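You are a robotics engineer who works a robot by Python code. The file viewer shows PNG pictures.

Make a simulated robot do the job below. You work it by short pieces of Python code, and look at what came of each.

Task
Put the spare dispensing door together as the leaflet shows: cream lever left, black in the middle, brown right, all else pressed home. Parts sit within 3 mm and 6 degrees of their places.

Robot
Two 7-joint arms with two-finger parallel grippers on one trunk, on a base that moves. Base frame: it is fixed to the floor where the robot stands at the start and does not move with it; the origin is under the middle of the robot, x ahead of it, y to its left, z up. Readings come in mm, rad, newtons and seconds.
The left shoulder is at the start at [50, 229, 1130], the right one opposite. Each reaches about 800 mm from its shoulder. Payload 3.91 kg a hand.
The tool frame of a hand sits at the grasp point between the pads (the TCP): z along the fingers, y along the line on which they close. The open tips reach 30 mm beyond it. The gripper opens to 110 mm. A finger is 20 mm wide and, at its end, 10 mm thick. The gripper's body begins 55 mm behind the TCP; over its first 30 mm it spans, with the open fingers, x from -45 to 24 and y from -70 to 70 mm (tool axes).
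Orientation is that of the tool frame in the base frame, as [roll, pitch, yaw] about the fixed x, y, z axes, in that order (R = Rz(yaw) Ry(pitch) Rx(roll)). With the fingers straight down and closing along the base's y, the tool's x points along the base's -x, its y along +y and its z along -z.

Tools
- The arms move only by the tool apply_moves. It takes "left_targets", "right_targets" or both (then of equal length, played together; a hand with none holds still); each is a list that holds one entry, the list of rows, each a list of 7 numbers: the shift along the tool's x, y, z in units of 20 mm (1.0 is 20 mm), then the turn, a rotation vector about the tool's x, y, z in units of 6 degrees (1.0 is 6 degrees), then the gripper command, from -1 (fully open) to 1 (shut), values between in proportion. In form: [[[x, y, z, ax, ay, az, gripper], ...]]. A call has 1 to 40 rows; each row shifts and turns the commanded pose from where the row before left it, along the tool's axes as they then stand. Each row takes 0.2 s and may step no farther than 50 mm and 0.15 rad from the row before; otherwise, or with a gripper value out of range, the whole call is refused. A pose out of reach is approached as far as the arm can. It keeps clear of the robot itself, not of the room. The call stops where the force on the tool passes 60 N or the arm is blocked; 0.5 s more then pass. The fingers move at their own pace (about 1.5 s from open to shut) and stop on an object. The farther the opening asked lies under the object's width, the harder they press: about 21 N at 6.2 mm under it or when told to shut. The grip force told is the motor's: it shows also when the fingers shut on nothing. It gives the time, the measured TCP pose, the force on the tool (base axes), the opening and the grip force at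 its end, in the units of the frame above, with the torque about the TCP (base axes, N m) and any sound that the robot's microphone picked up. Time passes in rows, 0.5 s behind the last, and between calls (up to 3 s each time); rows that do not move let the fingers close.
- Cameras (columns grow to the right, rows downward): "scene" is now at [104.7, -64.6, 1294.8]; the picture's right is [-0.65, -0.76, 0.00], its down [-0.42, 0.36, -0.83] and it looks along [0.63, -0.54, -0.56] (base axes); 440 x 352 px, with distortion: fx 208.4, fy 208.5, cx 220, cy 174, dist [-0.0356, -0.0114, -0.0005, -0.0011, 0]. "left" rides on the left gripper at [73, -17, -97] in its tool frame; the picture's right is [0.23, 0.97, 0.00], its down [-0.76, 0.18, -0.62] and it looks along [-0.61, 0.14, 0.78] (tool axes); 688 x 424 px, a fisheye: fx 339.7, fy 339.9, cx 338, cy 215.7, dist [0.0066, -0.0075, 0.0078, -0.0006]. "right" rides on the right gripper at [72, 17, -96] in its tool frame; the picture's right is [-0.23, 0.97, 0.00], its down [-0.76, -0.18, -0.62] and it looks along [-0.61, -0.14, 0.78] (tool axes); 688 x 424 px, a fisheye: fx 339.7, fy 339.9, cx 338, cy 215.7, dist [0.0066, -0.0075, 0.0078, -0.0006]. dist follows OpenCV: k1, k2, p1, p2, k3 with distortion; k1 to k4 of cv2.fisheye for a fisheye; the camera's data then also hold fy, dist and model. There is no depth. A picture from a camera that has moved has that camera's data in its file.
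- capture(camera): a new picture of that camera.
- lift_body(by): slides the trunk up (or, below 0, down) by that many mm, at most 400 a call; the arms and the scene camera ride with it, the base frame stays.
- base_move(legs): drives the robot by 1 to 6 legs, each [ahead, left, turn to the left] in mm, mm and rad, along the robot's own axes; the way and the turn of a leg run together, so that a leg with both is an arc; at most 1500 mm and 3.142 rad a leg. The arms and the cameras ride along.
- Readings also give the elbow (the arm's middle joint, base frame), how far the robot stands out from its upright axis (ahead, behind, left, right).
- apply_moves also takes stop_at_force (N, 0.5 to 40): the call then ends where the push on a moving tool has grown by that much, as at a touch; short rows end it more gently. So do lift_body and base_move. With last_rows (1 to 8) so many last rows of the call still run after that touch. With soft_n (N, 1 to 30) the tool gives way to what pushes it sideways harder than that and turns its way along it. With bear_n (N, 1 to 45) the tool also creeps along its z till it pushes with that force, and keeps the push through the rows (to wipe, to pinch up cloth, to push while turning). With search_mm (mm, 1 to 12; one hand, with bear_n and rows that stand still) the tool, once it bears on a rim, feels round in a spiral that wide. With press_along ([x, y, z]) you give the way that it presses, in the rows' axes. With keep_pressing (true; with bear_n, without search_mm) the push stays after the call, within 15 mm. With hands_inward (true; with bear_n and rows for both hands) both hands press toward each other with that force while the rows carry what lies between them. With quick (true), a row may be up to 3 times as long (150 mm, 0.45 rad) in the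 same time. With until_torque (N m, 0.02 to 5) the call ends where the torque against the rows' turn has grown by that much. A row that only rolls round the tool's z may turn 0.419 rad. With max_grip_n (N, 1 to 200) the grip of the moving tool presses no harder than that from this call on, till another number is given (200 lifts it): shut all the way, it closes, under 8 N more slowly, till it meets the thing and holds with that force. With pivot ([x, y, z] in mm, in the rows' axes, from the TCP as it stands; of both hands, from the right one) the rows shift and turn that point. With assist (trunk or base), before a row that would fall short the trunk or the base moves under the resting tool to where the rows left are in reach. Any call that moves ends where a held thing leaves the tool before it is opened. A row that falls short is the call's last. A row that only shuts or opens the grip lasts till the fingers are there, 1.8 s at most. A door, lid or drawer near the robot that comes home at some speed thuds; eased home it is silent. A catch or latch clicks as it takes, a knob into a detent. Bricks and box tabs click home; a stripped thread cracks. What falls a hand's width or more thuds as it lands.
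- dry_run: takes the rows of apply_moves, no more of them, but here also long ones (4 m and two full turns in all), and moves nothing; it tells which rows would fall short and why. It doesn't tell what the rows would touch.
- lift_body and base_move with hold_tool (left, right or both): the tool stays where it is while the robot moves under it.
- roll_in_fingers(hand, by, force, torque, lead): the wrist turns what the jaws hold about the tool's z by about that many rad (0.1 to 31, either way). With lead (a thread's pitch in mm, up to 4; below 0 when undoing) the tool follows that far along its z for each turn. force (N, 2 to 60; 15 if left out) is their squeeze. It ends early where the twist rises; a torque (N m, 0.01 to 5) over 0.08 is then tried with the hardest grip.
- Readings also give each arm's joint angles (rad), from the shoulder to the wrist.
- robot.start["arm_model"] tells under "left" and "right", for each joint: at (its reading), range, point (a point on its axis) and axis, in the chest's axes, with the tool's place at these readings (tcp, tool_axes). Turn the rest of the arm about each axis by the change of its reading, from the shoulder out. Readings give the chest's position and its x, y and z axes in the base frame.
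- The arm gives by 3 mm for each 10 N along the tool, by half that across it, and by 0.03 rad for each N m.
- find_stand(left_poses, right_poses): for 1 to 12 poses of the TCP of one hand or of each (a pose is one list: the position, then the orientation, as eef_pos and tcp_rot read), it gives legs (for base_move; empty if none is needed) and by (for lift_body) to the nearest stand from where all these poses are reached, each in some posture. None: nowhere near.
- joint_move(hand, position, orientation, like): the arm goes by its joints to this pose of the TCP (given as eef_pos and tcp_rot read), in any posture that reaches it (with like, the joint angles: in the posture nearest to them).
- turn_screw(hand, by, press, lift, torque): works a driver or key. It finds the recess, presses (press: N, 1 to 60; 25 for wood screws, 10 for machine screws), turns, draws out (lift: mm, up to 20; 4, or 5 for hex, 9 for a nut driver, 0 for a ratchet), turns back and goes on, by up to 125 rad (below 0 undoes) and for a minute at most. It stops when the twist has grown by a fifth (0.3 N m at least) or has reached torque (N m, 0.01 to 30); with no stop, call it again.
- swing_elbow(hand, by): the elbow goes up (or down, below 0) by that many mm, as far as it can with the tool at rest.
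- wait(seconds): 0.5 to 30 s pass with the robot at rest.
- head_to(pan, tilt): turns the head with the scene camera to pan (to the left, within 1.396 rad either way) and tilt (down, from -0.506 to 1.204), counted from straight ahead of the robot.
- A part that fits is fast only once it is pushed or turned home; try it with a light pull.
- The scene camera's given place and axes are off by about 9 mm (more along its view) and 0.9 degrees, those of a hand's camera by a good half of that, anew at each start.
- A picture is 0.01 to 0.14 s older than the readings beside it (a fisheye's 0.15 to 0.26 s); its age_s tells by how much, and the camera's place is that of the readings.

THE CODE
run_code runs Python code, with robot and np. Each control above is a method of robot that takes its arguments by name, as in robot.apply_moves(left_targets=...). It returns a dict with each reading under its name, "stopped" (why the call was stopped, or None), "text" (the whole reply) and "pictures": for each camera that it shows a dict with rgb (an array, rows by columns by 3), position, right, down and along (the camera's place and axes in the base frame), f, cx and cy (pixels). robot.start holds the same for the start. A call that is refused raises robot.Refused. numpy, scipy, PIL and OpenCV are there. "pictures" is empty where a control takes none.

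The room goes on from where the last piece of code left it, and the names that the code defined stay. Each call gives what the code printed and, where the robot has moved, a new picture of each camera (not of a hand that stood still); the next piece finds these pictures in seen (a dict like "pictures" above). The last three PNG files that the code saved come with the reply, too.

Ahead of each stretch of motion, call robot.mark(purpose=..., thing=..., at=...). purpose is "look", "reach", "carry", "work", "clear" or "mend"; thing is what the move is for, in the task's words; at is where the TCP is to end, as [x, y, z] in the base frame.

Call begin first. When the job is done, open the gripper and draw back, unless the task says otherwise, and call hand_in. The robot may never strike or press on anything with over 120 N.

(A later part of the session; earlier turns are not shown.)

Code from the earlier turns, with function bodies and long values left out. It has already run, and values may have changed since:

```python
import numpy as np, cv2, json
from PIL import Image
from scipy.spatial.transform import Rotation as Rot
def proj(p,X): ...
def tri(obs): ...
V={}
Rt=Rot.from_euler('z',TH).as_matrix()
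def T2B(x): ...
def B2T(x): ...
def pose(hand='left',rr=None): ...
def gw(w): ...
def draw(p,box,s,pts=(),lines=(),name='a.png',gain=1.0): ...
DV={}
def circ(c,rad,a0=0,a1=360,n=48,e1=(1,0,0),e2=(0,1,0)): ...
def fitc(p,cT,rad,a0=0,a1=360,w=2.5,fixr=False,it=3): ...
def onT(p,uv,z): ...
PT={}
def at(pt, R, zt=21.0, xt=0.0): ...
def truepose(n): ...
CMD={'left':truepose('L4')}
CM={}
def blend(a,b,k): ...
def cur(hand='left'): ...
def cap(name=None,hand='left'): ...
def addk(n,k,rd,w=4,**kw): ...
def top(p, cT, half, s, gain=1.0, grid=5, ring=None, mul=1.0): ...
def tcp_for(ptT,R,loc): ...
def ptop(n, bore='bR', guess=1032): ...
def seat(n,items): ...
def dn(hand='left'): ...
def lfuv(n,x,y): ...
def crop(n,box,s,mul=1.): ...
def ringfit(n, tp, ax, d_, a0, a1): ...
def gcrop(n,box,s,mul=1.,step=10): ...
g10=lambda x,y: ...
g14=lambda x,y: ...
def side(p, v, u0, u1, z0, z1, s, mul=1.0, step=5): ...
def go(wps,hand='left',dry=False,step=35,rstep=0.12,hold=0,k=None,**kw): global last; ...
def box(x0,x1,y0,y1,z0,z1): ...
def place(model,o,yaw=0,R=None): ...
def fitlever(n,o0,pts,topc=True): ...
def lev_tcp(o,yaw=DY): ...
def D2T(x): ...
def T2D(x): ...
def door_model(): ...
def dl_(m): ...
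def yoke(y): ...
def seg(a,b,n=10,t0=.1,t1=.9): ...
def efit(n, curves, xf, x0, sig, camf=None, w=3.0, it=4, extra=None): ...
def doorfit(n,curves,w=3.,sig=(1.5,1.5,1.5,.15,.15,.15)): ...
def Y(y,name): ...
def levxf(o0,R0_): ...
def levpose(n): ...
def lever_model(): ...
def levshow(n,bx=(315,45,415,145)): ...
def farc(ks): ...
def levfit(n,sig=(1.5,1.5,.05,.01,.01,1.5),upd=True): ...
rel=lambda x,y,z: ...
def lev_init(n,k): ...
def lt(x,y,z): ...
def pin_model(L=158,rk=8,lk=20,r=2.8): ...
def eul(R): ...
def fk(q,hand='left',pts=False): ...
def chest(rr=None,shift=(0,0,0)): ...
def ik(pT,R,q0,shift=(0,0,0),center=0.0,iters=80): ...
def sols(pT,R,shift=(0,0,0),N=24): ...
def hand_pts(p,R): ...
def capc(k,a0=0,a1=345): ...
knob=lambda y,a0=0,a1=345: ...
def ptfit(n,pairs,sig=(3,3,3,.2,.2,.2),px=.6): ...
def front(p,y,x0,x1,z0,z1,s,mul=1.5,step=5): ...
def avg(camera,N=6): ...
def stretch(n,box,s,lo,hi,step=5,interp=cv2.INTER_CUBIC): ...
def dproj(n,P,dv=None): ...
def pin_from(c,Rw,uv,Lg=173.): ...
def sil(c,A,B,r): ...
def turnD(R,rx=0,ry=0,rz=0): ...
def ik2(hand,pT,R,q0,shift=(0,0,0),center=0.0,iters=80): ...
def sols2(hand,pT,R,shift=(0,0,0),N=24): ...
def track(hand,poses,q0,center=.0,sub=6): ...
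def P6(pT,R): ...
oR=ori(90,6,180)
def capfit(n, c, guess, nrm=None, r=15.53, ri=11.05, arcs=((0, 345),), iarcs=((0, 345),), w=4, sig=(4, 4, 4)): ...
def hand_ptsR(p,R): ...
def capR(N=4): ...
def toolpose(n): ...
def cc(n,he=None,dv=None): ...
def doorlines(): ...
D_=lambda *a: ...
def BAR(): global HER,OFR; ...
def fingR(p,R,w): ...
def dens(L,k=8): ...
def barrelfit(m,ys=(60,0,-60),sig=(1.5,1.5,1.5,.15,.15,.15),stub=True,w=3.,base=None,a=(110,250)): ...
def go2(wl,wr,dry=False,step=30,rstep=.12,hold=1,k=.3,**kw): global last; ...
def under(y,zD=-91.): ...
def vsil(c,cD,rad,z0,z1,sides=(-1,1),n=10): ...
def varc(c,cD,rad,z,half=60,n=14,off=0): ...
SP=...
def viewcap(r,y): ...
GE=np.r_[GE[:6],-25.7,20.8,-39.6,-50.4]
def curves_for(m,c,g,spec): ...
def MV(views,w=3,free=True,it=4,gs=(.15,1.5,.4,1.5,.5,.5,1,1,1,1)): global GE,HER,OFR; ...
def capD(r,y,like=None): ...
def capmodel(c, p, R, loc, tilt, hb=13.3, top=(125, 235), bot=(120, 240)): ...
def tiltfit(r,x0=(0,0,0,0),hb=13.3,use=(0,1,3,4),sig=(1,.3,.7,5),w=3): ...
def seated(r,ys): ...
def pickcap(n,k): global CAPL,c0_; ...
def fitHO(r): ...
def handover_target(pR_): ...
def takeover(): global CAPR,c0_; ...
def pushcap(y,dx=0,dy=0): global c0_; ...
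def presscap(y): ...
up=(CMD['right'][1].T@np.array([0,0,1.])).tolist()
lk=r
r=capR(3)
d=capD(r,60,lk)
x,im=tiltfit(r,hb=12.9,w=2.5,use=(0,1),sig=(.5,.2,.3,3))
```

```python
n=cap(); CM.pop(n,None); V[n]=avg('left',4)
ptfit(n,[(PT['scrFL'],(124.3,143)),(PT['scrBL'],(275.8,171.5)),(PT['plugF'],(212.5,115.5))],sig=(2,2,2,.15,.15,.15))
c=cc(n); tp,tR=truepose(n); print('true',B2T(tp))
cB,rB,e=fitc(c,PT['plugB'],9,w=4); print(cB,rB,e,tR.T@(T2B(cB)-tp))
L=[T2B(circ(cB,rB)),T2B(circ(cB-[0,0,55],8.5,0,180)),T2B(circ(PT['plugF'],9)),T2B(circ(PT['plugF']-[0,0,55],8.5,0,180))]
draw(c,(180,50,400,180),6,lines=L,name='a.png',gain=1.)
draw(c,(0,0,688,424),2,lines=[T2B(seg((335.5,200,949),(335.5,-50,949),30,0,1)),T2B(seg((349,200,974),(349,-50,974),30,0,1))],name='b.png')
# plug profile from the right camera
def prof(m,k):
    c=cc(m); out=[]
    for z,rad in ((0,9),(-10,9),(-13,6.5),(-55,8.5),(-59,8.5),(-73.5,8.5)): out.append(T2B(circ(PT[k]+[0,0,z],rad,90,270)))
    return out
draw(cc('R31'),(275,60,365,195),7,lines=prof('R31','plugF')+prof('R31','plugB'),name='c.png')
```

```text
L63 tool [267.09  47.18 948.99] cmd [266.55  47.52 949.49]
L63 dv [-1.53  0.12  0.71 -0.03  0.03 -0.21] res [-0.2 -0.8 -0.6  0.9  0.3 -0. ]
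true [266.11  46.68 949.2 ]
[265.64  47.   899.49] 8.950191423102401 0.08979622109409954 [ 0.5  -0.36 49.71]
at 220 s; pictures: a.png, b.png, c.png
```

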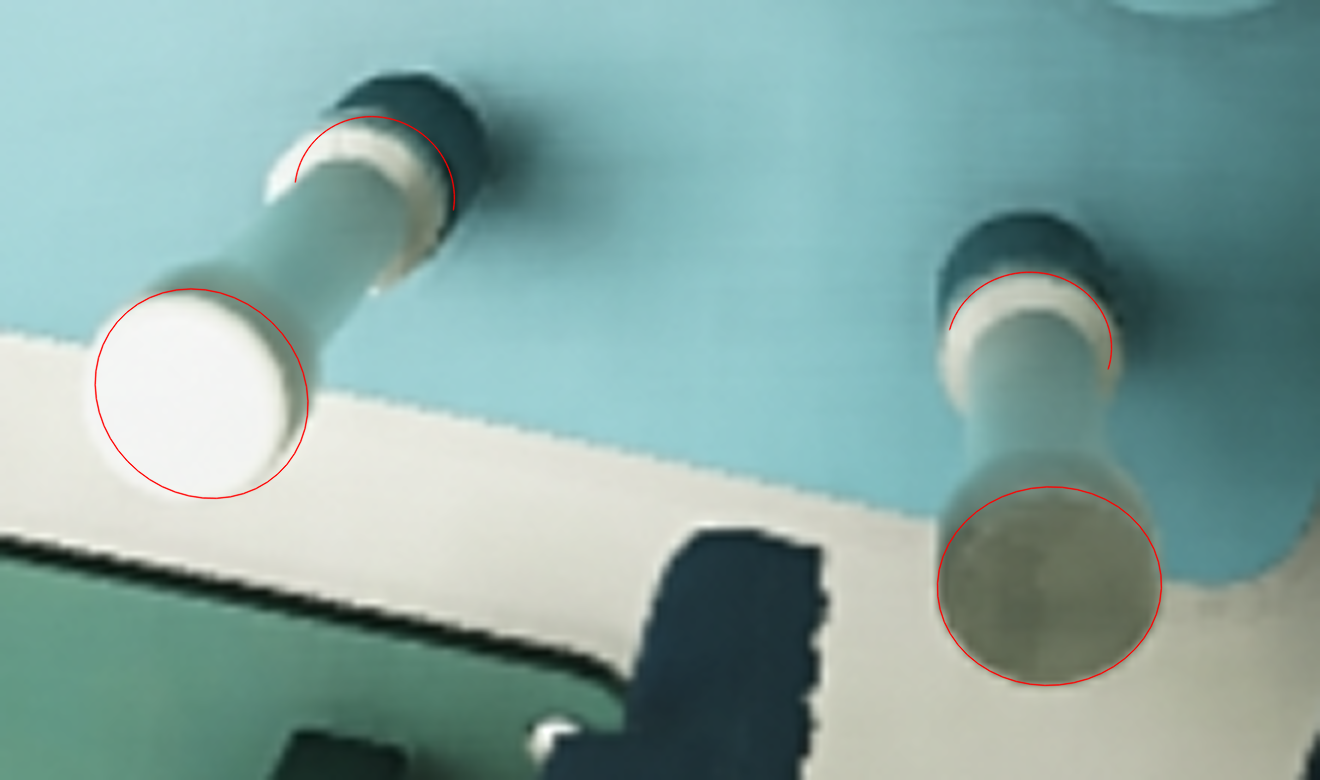

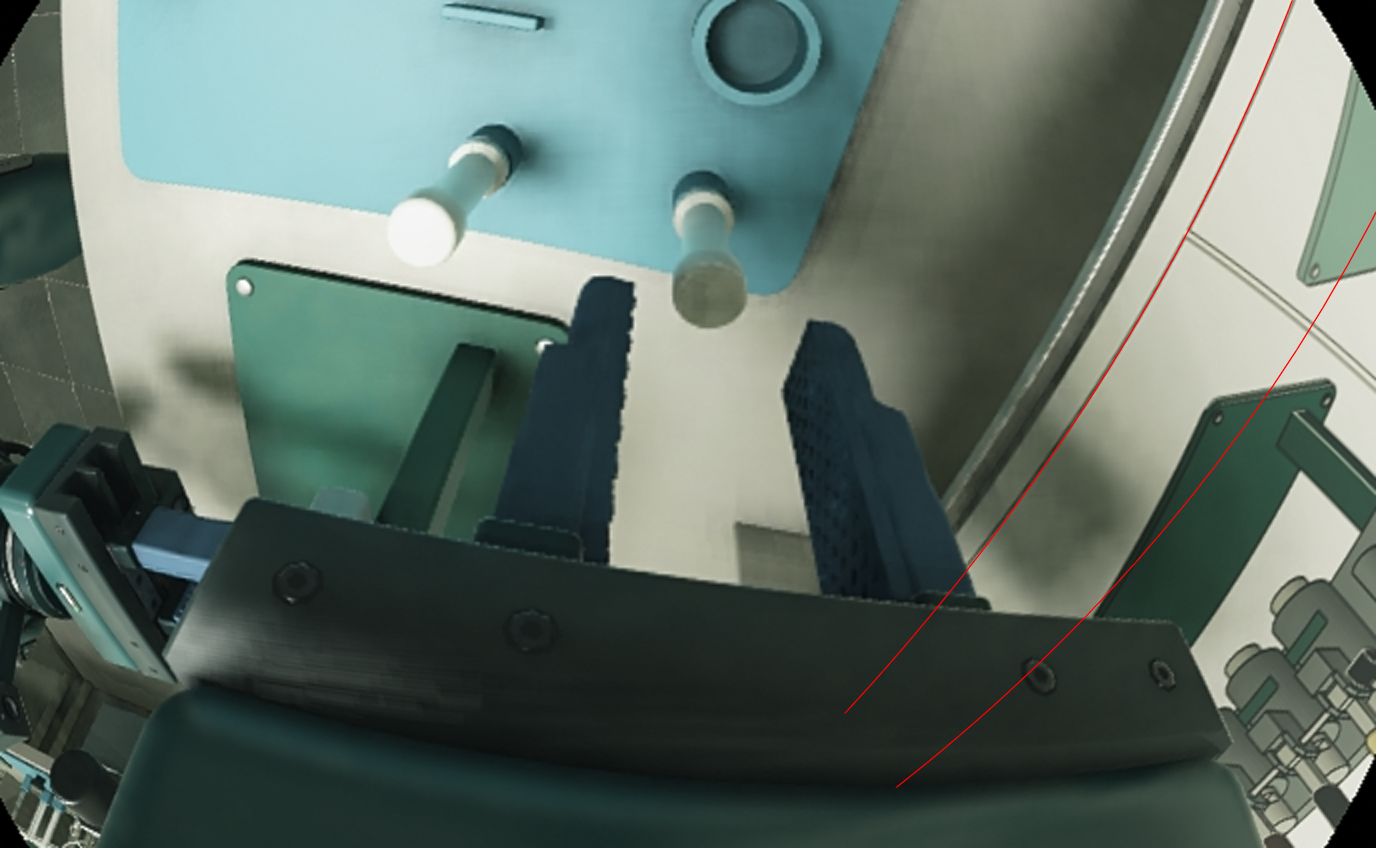

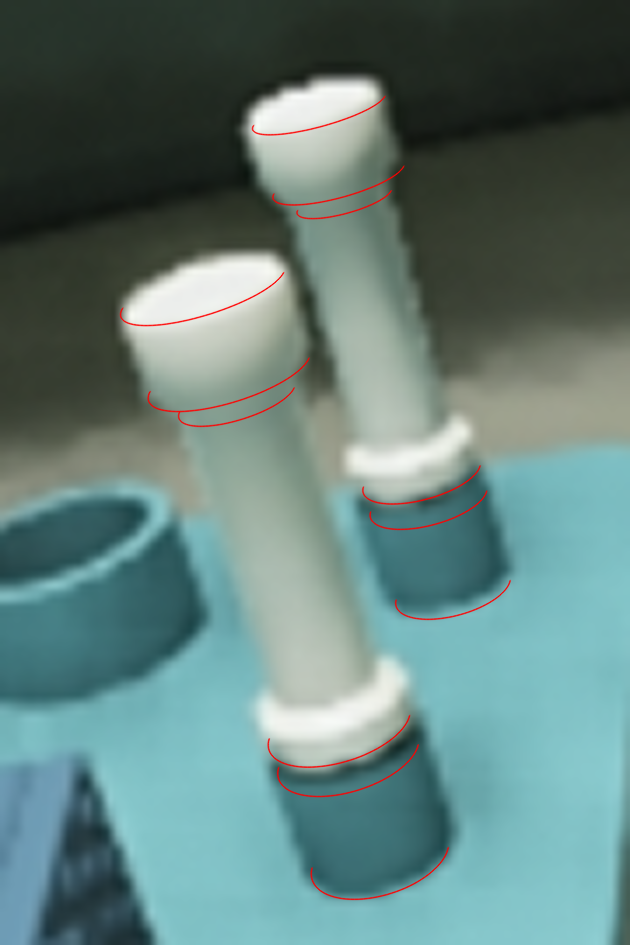

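```python
cL=cur(); dlt=cB+[0,0,19.5]-B2T(tp); print(dlt)
c0_=cur('right')
robot.mark(purpose='clear',thing='cap',at=T2B((62,-55,930)).tolist())
wr=[(rel(0,0,-2.5),None,gw(40),.9),(rel(-4,0,-10),None,gw(42),4.5),(rel(-32,2,-18),None,None,14),(rel(-60,18,-8),None,gw(38),18),((62,-55,926),oR,None,18)]
wl=[(cL+dlt*[1,1,.45],None,gw(32),5),(cL+dlt*[1,1,.85],None,None,4),(cL+dlt,None,None,2.5)]
go2(wl,wr,dry=True); go2(wl,wr,k=0,hold=1)
CMD['right']=(pose('right')[0],CMD['right'][1])
robot.mark(purpose='reach',thing='plug',at=CMD['left'][0].tolist())
go([(None,None,1.0)],k=0)
n=cap(); CM.pop(n,None); V[n]=avg('left',4); r=capR()
SP[r]=[('arc',60,(12,-60)),('arc',60,(12,60)),('sil',60,(1,-56,-72)),('arc',0,(12,-62)),('arc',0,(12,62)),('lab',60,'tblr'),('lab',0,'tblr'),('lab',-60,'tbl')]
DV[r]=OFR.copy(); MV([r],free=False,w=3,it=4)
draw(cc(r),(340,20,660,160),4,lines=seated(r,[60,0,-60])+[T2B(D2T(a)) for a in curves_for(r,cc(r),GE,SP[r])]+[T2B(circ(PT['hL'],11.5))],name='b.png',gain=1.6)
Image.fromarray(gcrop(n,(290,80,430,220),7,1.2)).save('a.png')
```

```text
[ -0.47   0.32 -30.22]
14 rows [9, 13] every row is in reach
t 223.5 stop: None | T [264.29  46.26 918.3 ] z [-0.001, -0.004, -1.0] y [0.999, 0.035, -0.002] | F(T) [-0.06 -0.21 -1.1 ] M [ 0.01  0.   -0.03] w 31.7 gf 0.1
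   > left joints allow a turn about the tool's z of: [5.061, -0.873]
   > right joints allow a turn about the tool's z of: [0.873, -5.236]
   err [-1.79 -1.58 -0.97] [-0.23  0.08  0.02] q [1.63, -0.073, -1.934, 0.564, -1.222, 1.428, 2.192]
t 223.5 stop: None | T [ 62.05 -55.59 927.2 ] z [0.995, 0.104, 0.004] y [0.104, -0.995, -0.006] | F(T) [-0.43  0.13 -0.7 ] M [0.02 0.02 0.  ] w 38.1 gf 0.1
   > left joints allow a turn about the tool's z of: [5.061, -0.873]
   > right joints allow a turn about the tool's z of: [0.873, -5.236]
   err [ 0.05 -0.59  1.2 ] [ 0.34 -0.19 -0.01] q [0.035, 0.384, -0.918, 2.231, 2.086, 0.995, 1.15]
t 224.0 stop: None | T [264.21  46.15 918.3 ] z [-0.003, -0.004, -1.0] y [0.999, 0.033, -0.004] | F(T) [-0.12  0.08  0.3 ] M [-0.05 -0.01 -0.01] w 17.0 gf 20.6
   > left joints allow a turn about the tool's z of: [5.061, -0.873]
   err [-1.87 -1.69 -0.97] [-0.24  0.2  -0.1 ] q [1.63, -0.073, -1.934, 0.564, -1.222, 1.428, 2.194] 1 rows
L64 tool [265.38  47.16 918.34] cmd [266.08  47.84 919.27]
R38 tool [ 62.67 -55.35 927.07] cmd [ 62.05 -55.59 927.2 ]
R38 [ 0.39 -0.6  -0.42 -0.04 -0.36 -0.01] [0.0, 0.0, 0.1, 0.2, 0.0, -0.0, -0.1, -0.2, 0.1, 0.1, -0.1, -0.0, 0.1, -0.1, 0.1, -0.1]
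at 224 s; pictures: scene, right, left, b.png, a.png
```

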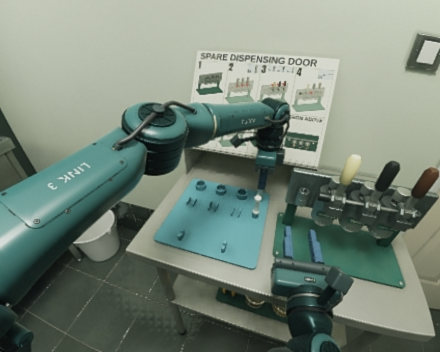

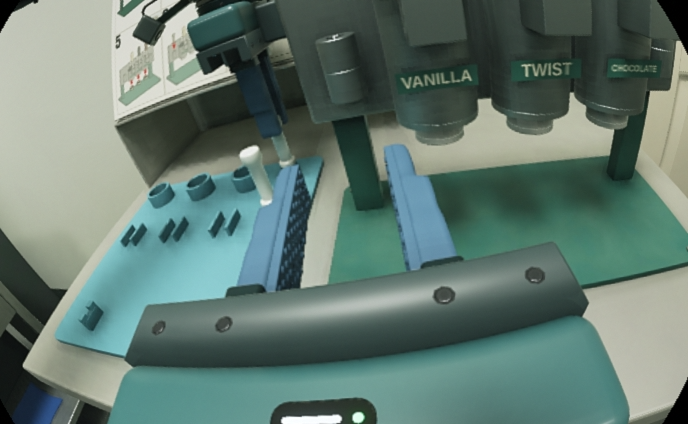

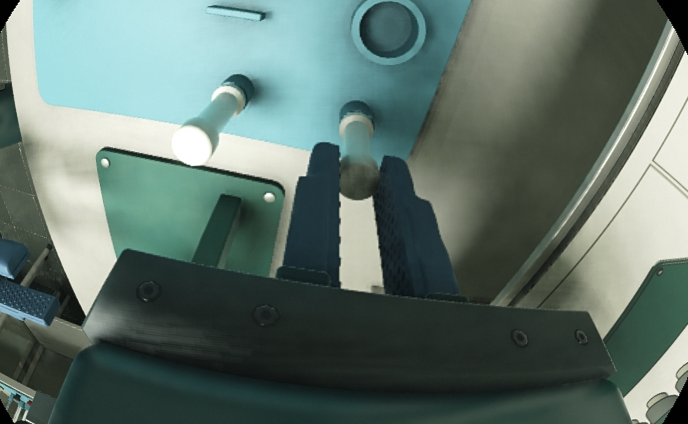

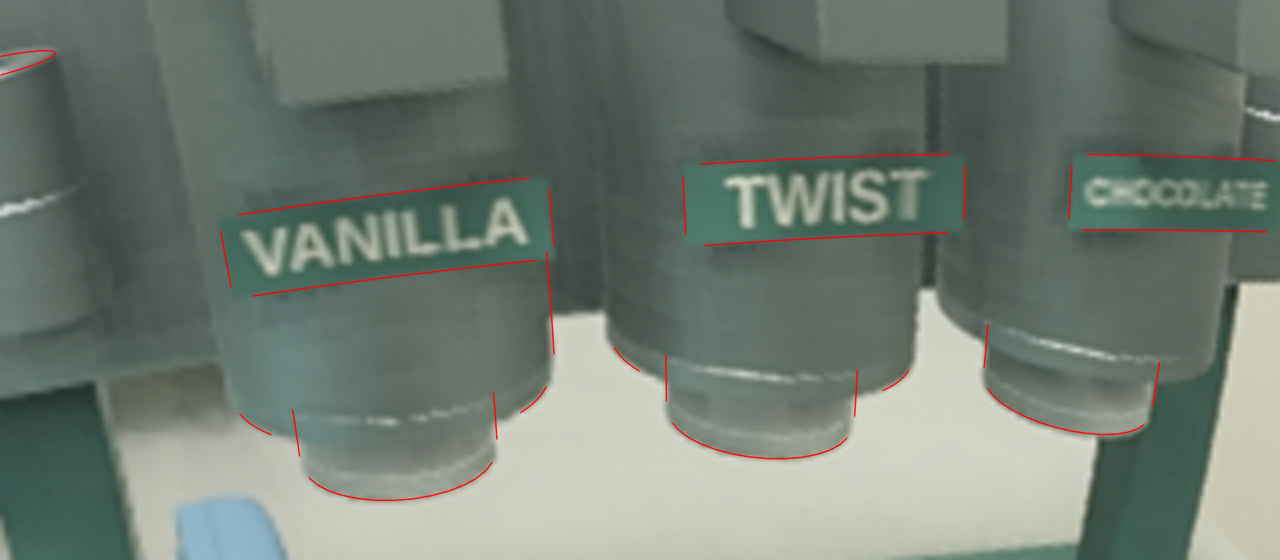

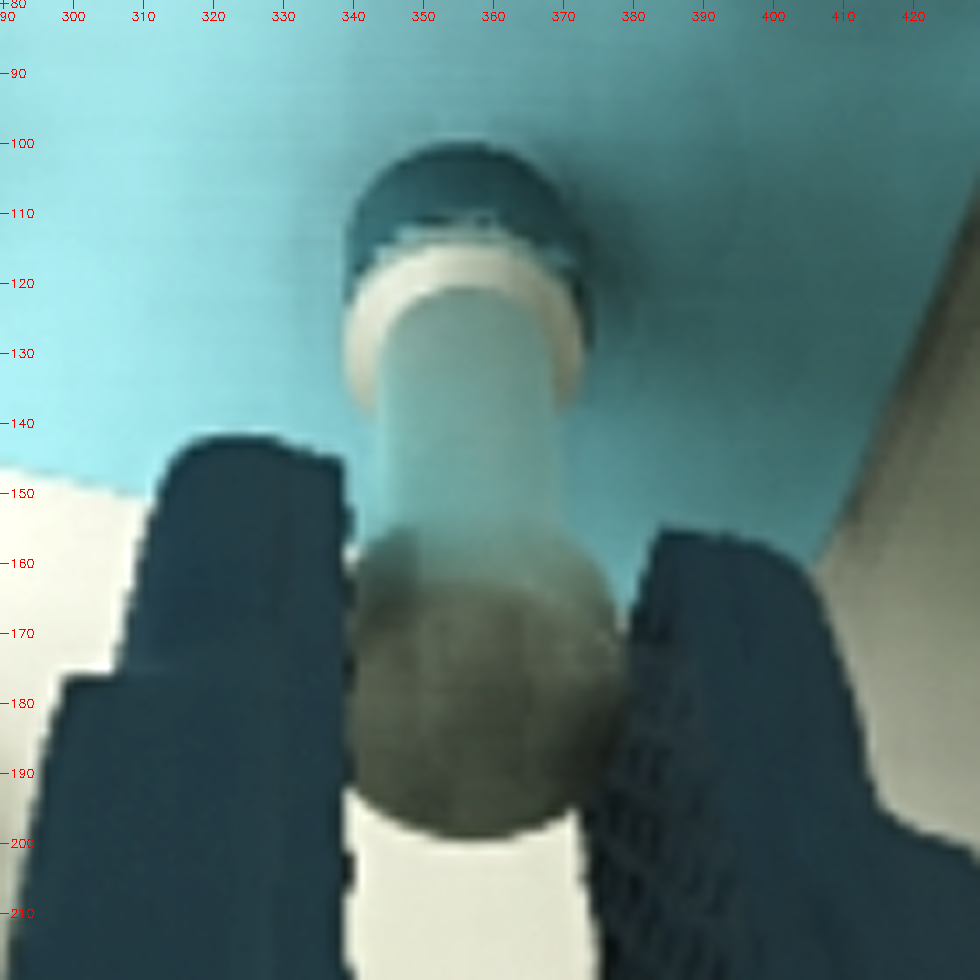

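```python
c0_=cur(); off=c0_-np.array([265.64,47.,918.6])
tg=np.array([163.2,-50.8,1080.])+off; print(tg)
robot.mark(purpose='carry',thing='plug',at=T2B(tg).tolist())
wps=[(c0_+[0,0,26],None,None,9),((250,48,985),None,None,24),((192,42,1058),None,None,34),((160,14,1084),None,None,28),((158.5,-34,1088),None,None,26),(tg+[-.5,0,5],None,None,12),(tg,None,None,3)]
go(wps,dry=True); go(wps,k=0,hold=1)
n=cap(); CM.pop(n,None); V[n]=avg('left',6); r=capR(6); DV[r]=DV['R38'].copy()
Image.fromarray(gcrop(n,(290,60,430,220),6,1.2)).save('a.png')
Image.fromarray(gcrop(r,(295,0,385,70),12,1.5,5)).save('b.png')
```

```text
[ 163.64  -49.96 1080.67]
16 rows; every row is in reach
t 227.5 stop: None | T [ 162.57  -50.51 1079.5 ] z [-0.003, -0.004, -1.0] y [0.999, 0.033, -0.004] | F(T) [ 0.12 -0.08  0.2 ] M [0.02 0.01 0.01] w 17.0 gf 20.7
   > left joints allow a turn about the tool's z of: [5.585, -0.524]
   err [-1.07 -0.55 -1.17] [-0.24  0.2  -0.1 ] q [1.976, -0.087, -1.791, 0.953, -1.094, 1.604, 2.595] 17 rows
L65 tool [ 163.24  -50.22 1080.41] cmd [ 163.64  -49.96 1080.67]
R39 tool [ 62.68 -55.44 927.01] cmd [ 62.05 -55.59 927.2 ]
at 228 s; pictures: scene, left, a.png, b.png
```

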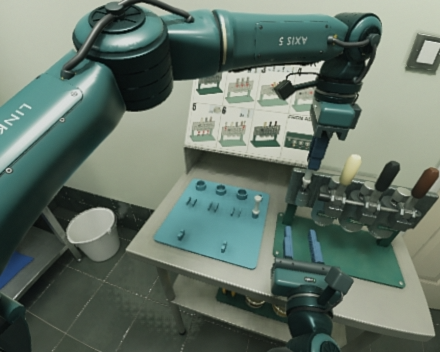

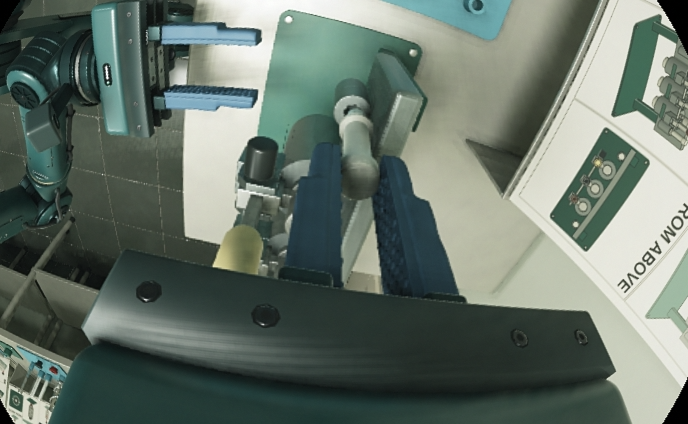

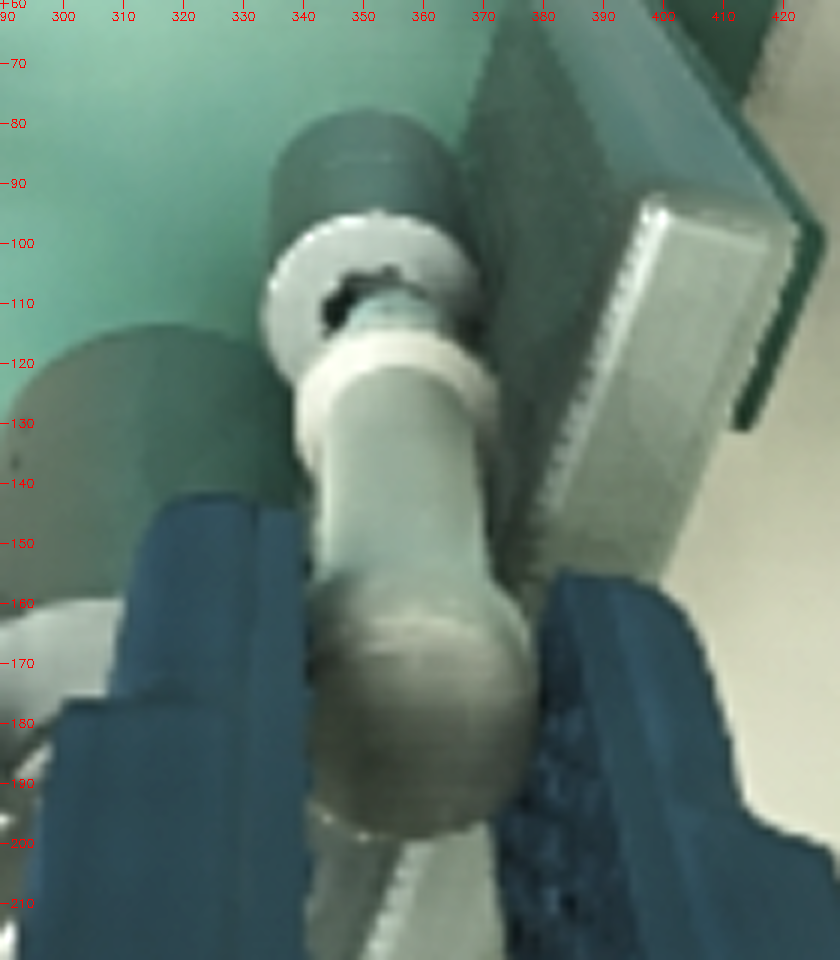

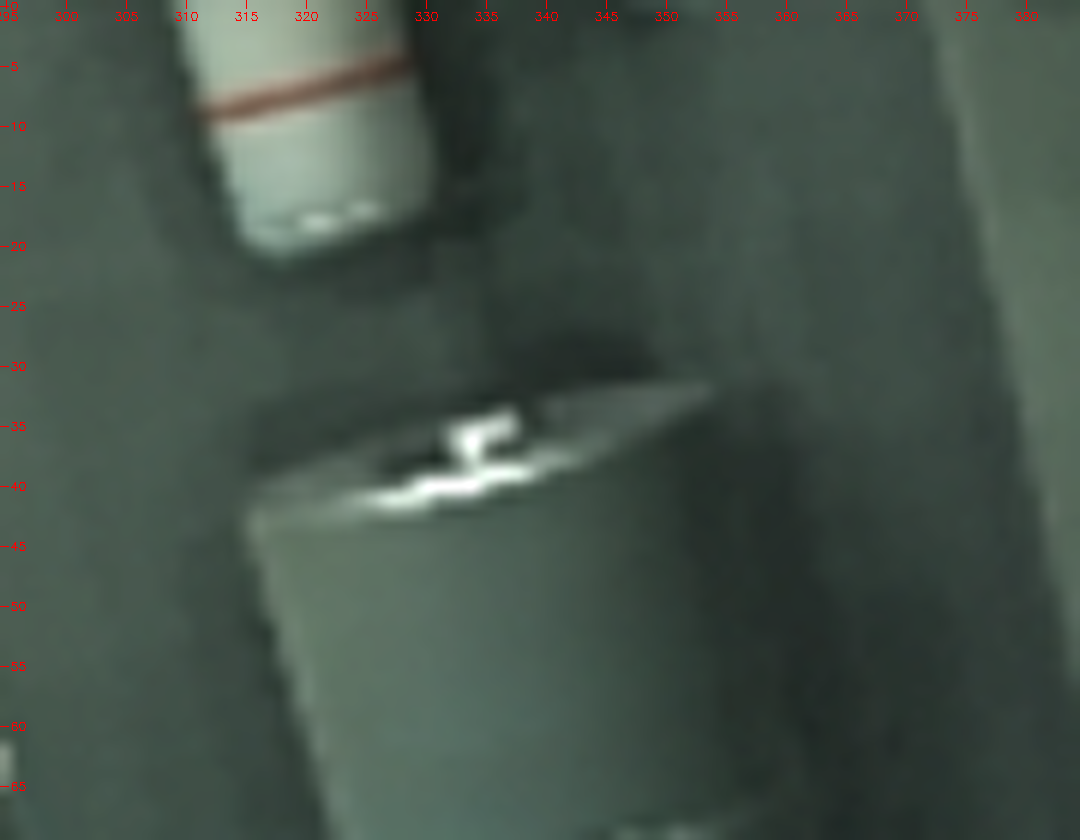

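```python
cR=cc(r); cl=cc(n)
cT,rT,e=fitc(cl,onT(cl,(352,112.3),979.),11.5,a0=20,a1=215,w=3); print('tube (left cam)',cT,rT,e,proj(cl,T2B(cT)))
hT,e1=tri([(cl,proj(cl,T2B(cT))),(cR,(334.3,36.7))]); tT,e2=tri([(cl,(355.2,115.8)),(cR,(322.7,19.))])
print('hole',B2T(hT),e1,'tip',B2T(tT),e2,'diff',B2T(tT)-B2T(hT))
tp,tR=toolpose(n); print('tip in tool',tR.T@(tT-tp))
draw(cl,(320,85,390,145),12,lines=[T2B(circ(cT,rT)),T2B(circ(cT,5.5)),circ(tT,5.1),circ(tT+[0,0,22],9)],name='a.png',gain=1.)
draw(cR,(295,0,385,70),10,lines=[circ(hT,11.5),circ(hT,5.5),circ(tT,5.1),np.array([tT,tT-[0,0,10]])],name='b.png',gain=1.5)
```

```text
tube (left cam) [163.17 -51.61 979.  ] 11.260126633755467 0.05765188394539973 [351.81 112.1 ]
hole [163.07 -51.37 979.21] [array([-0. , -0.3]), array([ 0.2, -0.1])] tip [163.76 -47.93 991.66] [array([ 0. , -1.3]), array([ 1.1, -0.7])] diff [ 0.69  3.44 12.45]
tip in tool [ 2.82  1.18 88.48]
at 228 s; pictures: a.png, b.png
```

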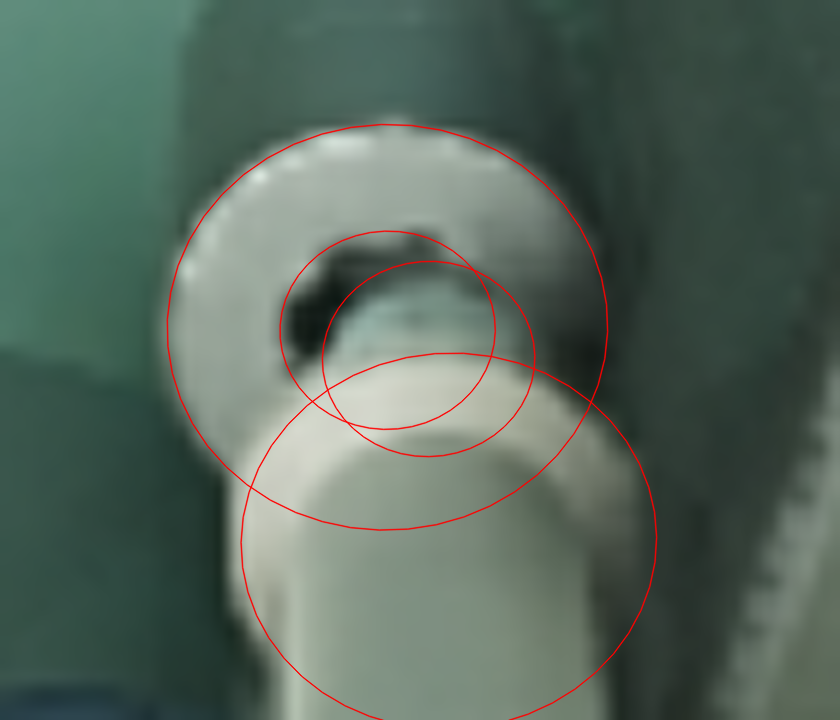

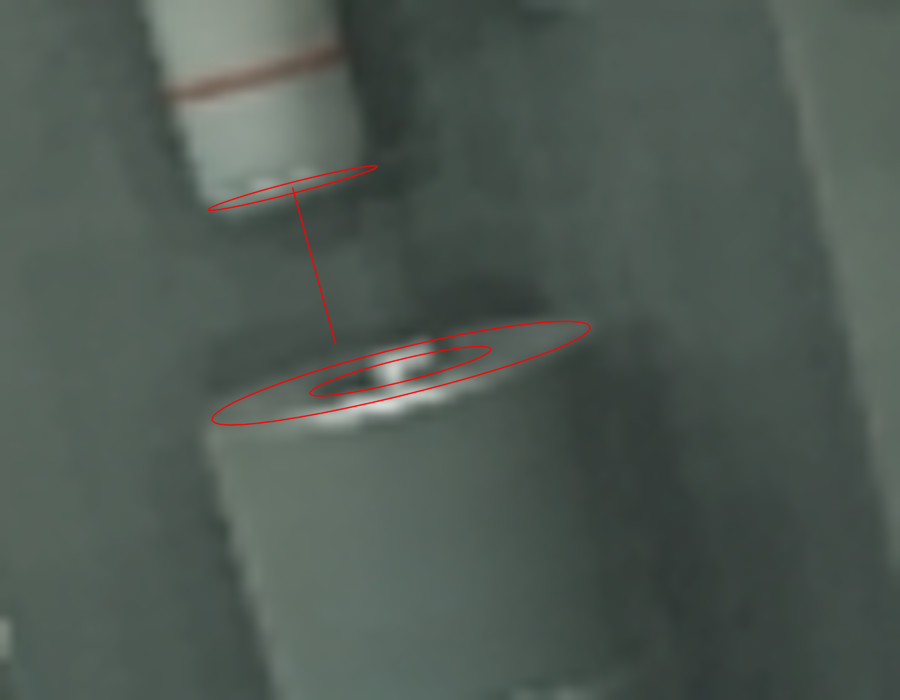

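```python
tT,e2=tri([(cl,(355.0,114.8)),(cR,(322.7,19.))]); dT=B2T(tT)-B2T(hT); print(dT,e2)
hd=onT(cl,(358.2,181.2),B2T(tp)[2]-19.3); cH,rH,e=fitc(cl,hd,9,a0=215,a1=325,fixr=True,w=2); print('head',hd,cH)
lean=(B2T(tT)-hd)[:2]/69.; print('lean deg',np.degrees(lean))
c0_=cur(); Rl=CMD['left'][1]
dR=Rot.from_rotvec(Rt@np.array([-lean[1]*.8,lean[0]*.8,0])).as_matrix()   # swings the tip back under the head
tipv=tT-tp; move=-dT*[1,1,0]+[0,0,-9.]-((dR@tipv-tipv)@Rt); print(move)
robot.mark(purpose='work',thing='plug',at=T2B(c0_+move+[0,0,-20]).tolist())
go([(c0_+move,dR@Rl,None,3.2)],k=0,hold=2)
n=cap(); CM.pop(n,None); V[n]=avg('left',6); r=capR(6); DV[r]=DV['R38'].copy()
Image.fromarray(gcrop(n,(320,85,390,145),12,1.1,5)).save('a.png')
Image.fromarray(gcrop(r,(295,0,385,70),12,1.5,5)).save('b.png')
```

```text
[ 0.49  3.68 12.35] [array([ 0. , -0.8]), array([ 0.7, -0.4])]
head [ 162.67  -49.72 1060.86] [ 163.14  -49.59 1060.86]
lean deg [0.74 1.68]
[ 0.43 -1.6  -8.96]
t 228.6 stop: None | T [ 162.56  -51.02 1072.1 ] z [-0.014, -0.027, -1.0] y [0.999, 0.035, -0.015] | F(T) [ 0.27 -0.36 -0.3 ] M [-0.02  0.02  0.01] w 17.0 gf 21.0
   > left joints allow a turn about the tool's z of: [5.585, -0.698]
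   err [-1.51  0.54  0.39] [-0.23  0.19  0.  ] q [1.957, -0.079, -1.787, 0.96, -1.091, 1.585, 2.595] 5 rows
L66 tool [ 163.49  -51.57 1072.06] cmd [ 164.07  -51.56 1071.71]
R40 tool [ 62.59 -55.47 927.07] cmd [ 62.05 -55.59 927.2 ]
at 229 s; pictures: scene, left, a.png, b.png
```

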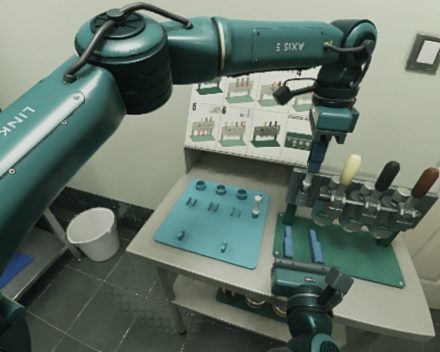

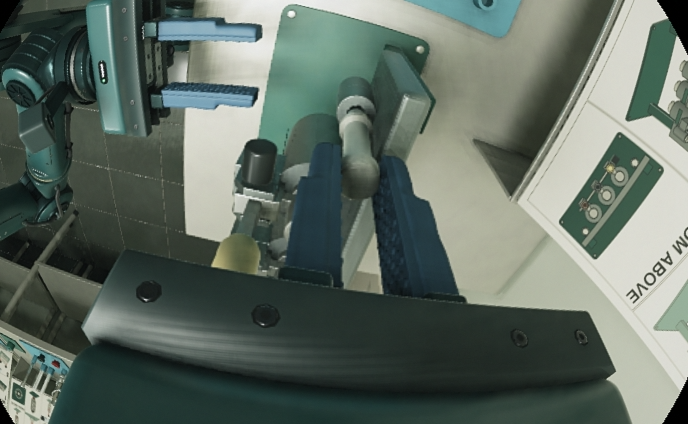

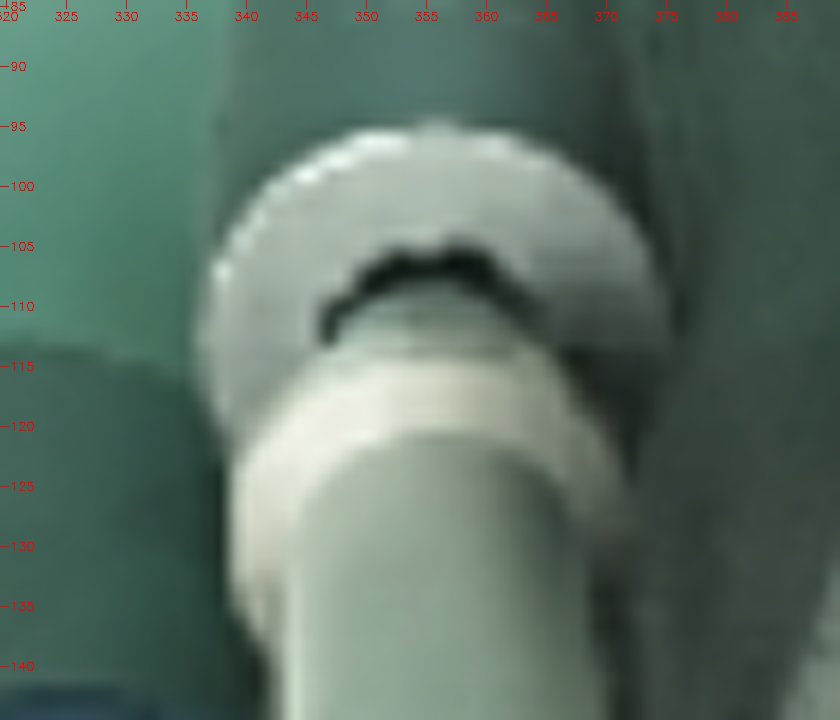

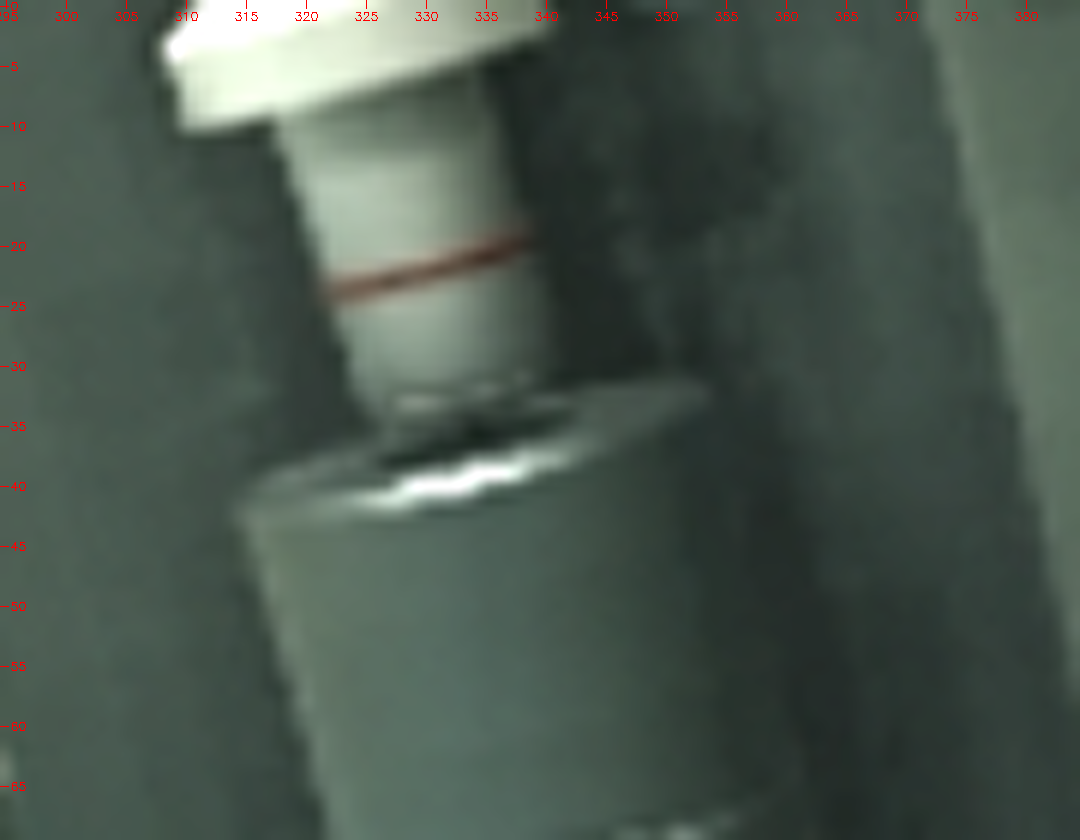

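```python
c0_=cur()
go([(c0_+[.3,-.4,-1],None,None,1.2),(c0_+[.3,-.4,-12],None,None,1.)],k=0,stop_at_force=4)
n=cap(); CM.pop(n,None); V[n]=avg('left',3); r=capR(4); DV[r]=DV['R38'].copy()
Image.fromarray(gcrop(n,(320,85,390,145),10,1.1,5)).save('a.png')
Image.fromarray(gcrop(r,(295,0,385,70),10,1.5,5)).save('b.png')
```

```text
t 231.3 stop: None | T [ 162.53  -51.94 1060.  ] z [-0.015, -0.025, -1.0] y [0.999, 0.037, -0.016] | F(T) [0.76 0.85 0.6 ] M [ 0.08  0.07 -0.05] w 17.0 gf 21.2
   > left joints allow a turn about the tool's z of: [5.585, -0.698]
   err [-1.84  0.02  0.29] [-0.06  0.25  0.12] q [1.937, -0.082, -1.799, 0.963, -1.101, 1.566, 2.599] 12 rows
L67 tool [ 164.15  -52.01 1059.65] cmd [ 164.37  -51.96 1059.71]
R41 tool [ 62.66 -55.34 927.07] cmd [ 62.05 -55.59 927.2 ]
at 231 s; pictures: scene, left, a.png, b.png
```

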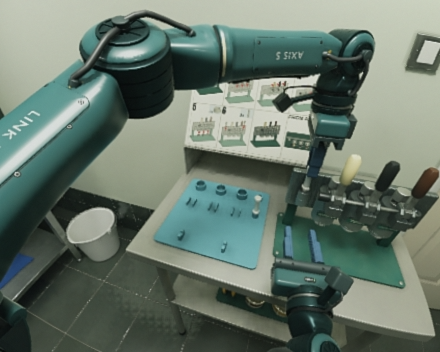

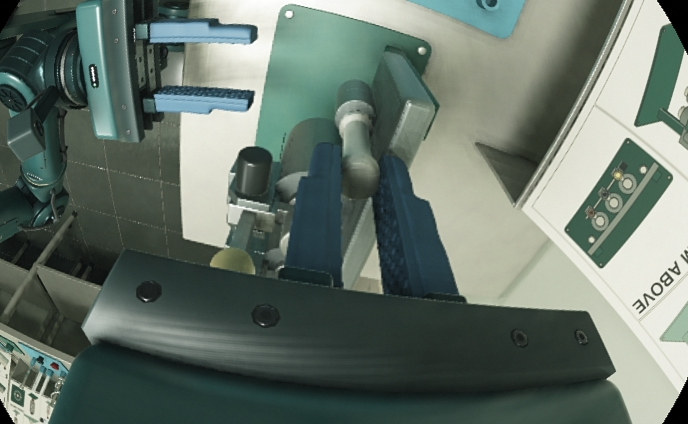

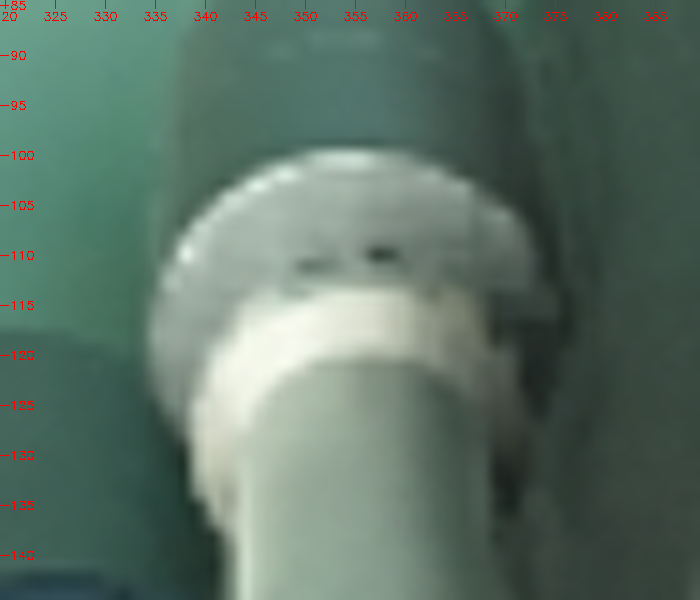

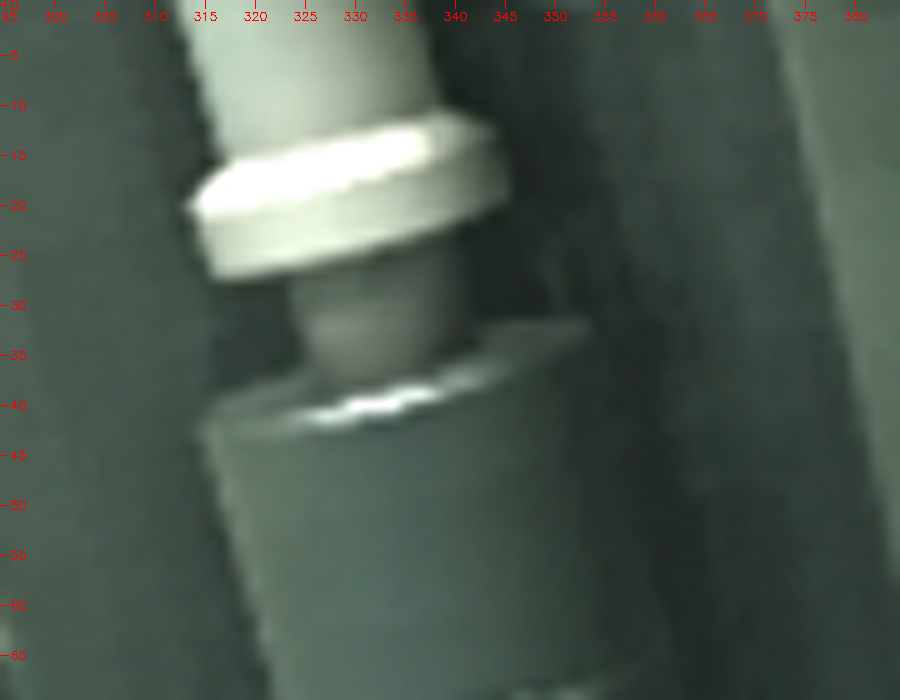

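```python
c0_=cur()
go([(c0_+[0,0,-4],None,None,1.4)],k=0)
go([(None,None,None)],k=0,hold=7,bear_n=14,press_along=dn())
n=cap(); CM.pop(n,None); V[n]=avg('left',3); r=capR(4); DV[r]=DV['R38'].copy()
Image.fromarray(gcrop(n,(290,80,430,220),5,1.1,10)).save('a.png')
Image.fromarray(gcrop(r,(295,0,385,70),10,1.5,5)).save('b.png')
```

```text
t 232.2 stop: None | T [ 163.62  -53.47 1055.9 ] z [-0.01, -0.023, -1.0] y [0.999, 0.033, -0.011] | F(T) [0.11 0.53 0.4 ] M [ 0.05 -0.09  0.  ] w 16.9 gf 21.0
   > left joints allow a turn about the tool's z of: [5.585, -0.698]
   err [-0.75 -1.51  0.19] [ 0.01 -0.03 -0.1 ] q [1.934, -0.08, -1.803, 0.976, -1.107, 1.553, 2.606] 3 rows
t 234.1 stop: None | T [ 164.13  -52.36 1052.1 ] z [-0.005, -0.028, -1.0] y [0.999, 0.036, -0.006] | F(T) [ 1.17  3.06 15.2 ] M [ 0.1  -0.05 -0.01] w 16.9 gf 20.7
   > left joints allow a turn about the tool's z of: [5.585, -0.349]
   > heard: snap
   err [-0.24 -0.4  -3.61] [-0.27 -0.33  0.08] q [1.927, -0.077, -1.805, 0.981, -1.112, 1.543, 2.608] 8 rows
L68 tool [ 164.38  -52.81 1052.13] cmd [ 164.13  -52.36 1052.1 ]
R42 tool [ 62.33 -55.06 927.46] cmd [ 62.05 -55.59 927.2 ]
at 234 s; pictures: scene, right, left, a.png, b.png
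```

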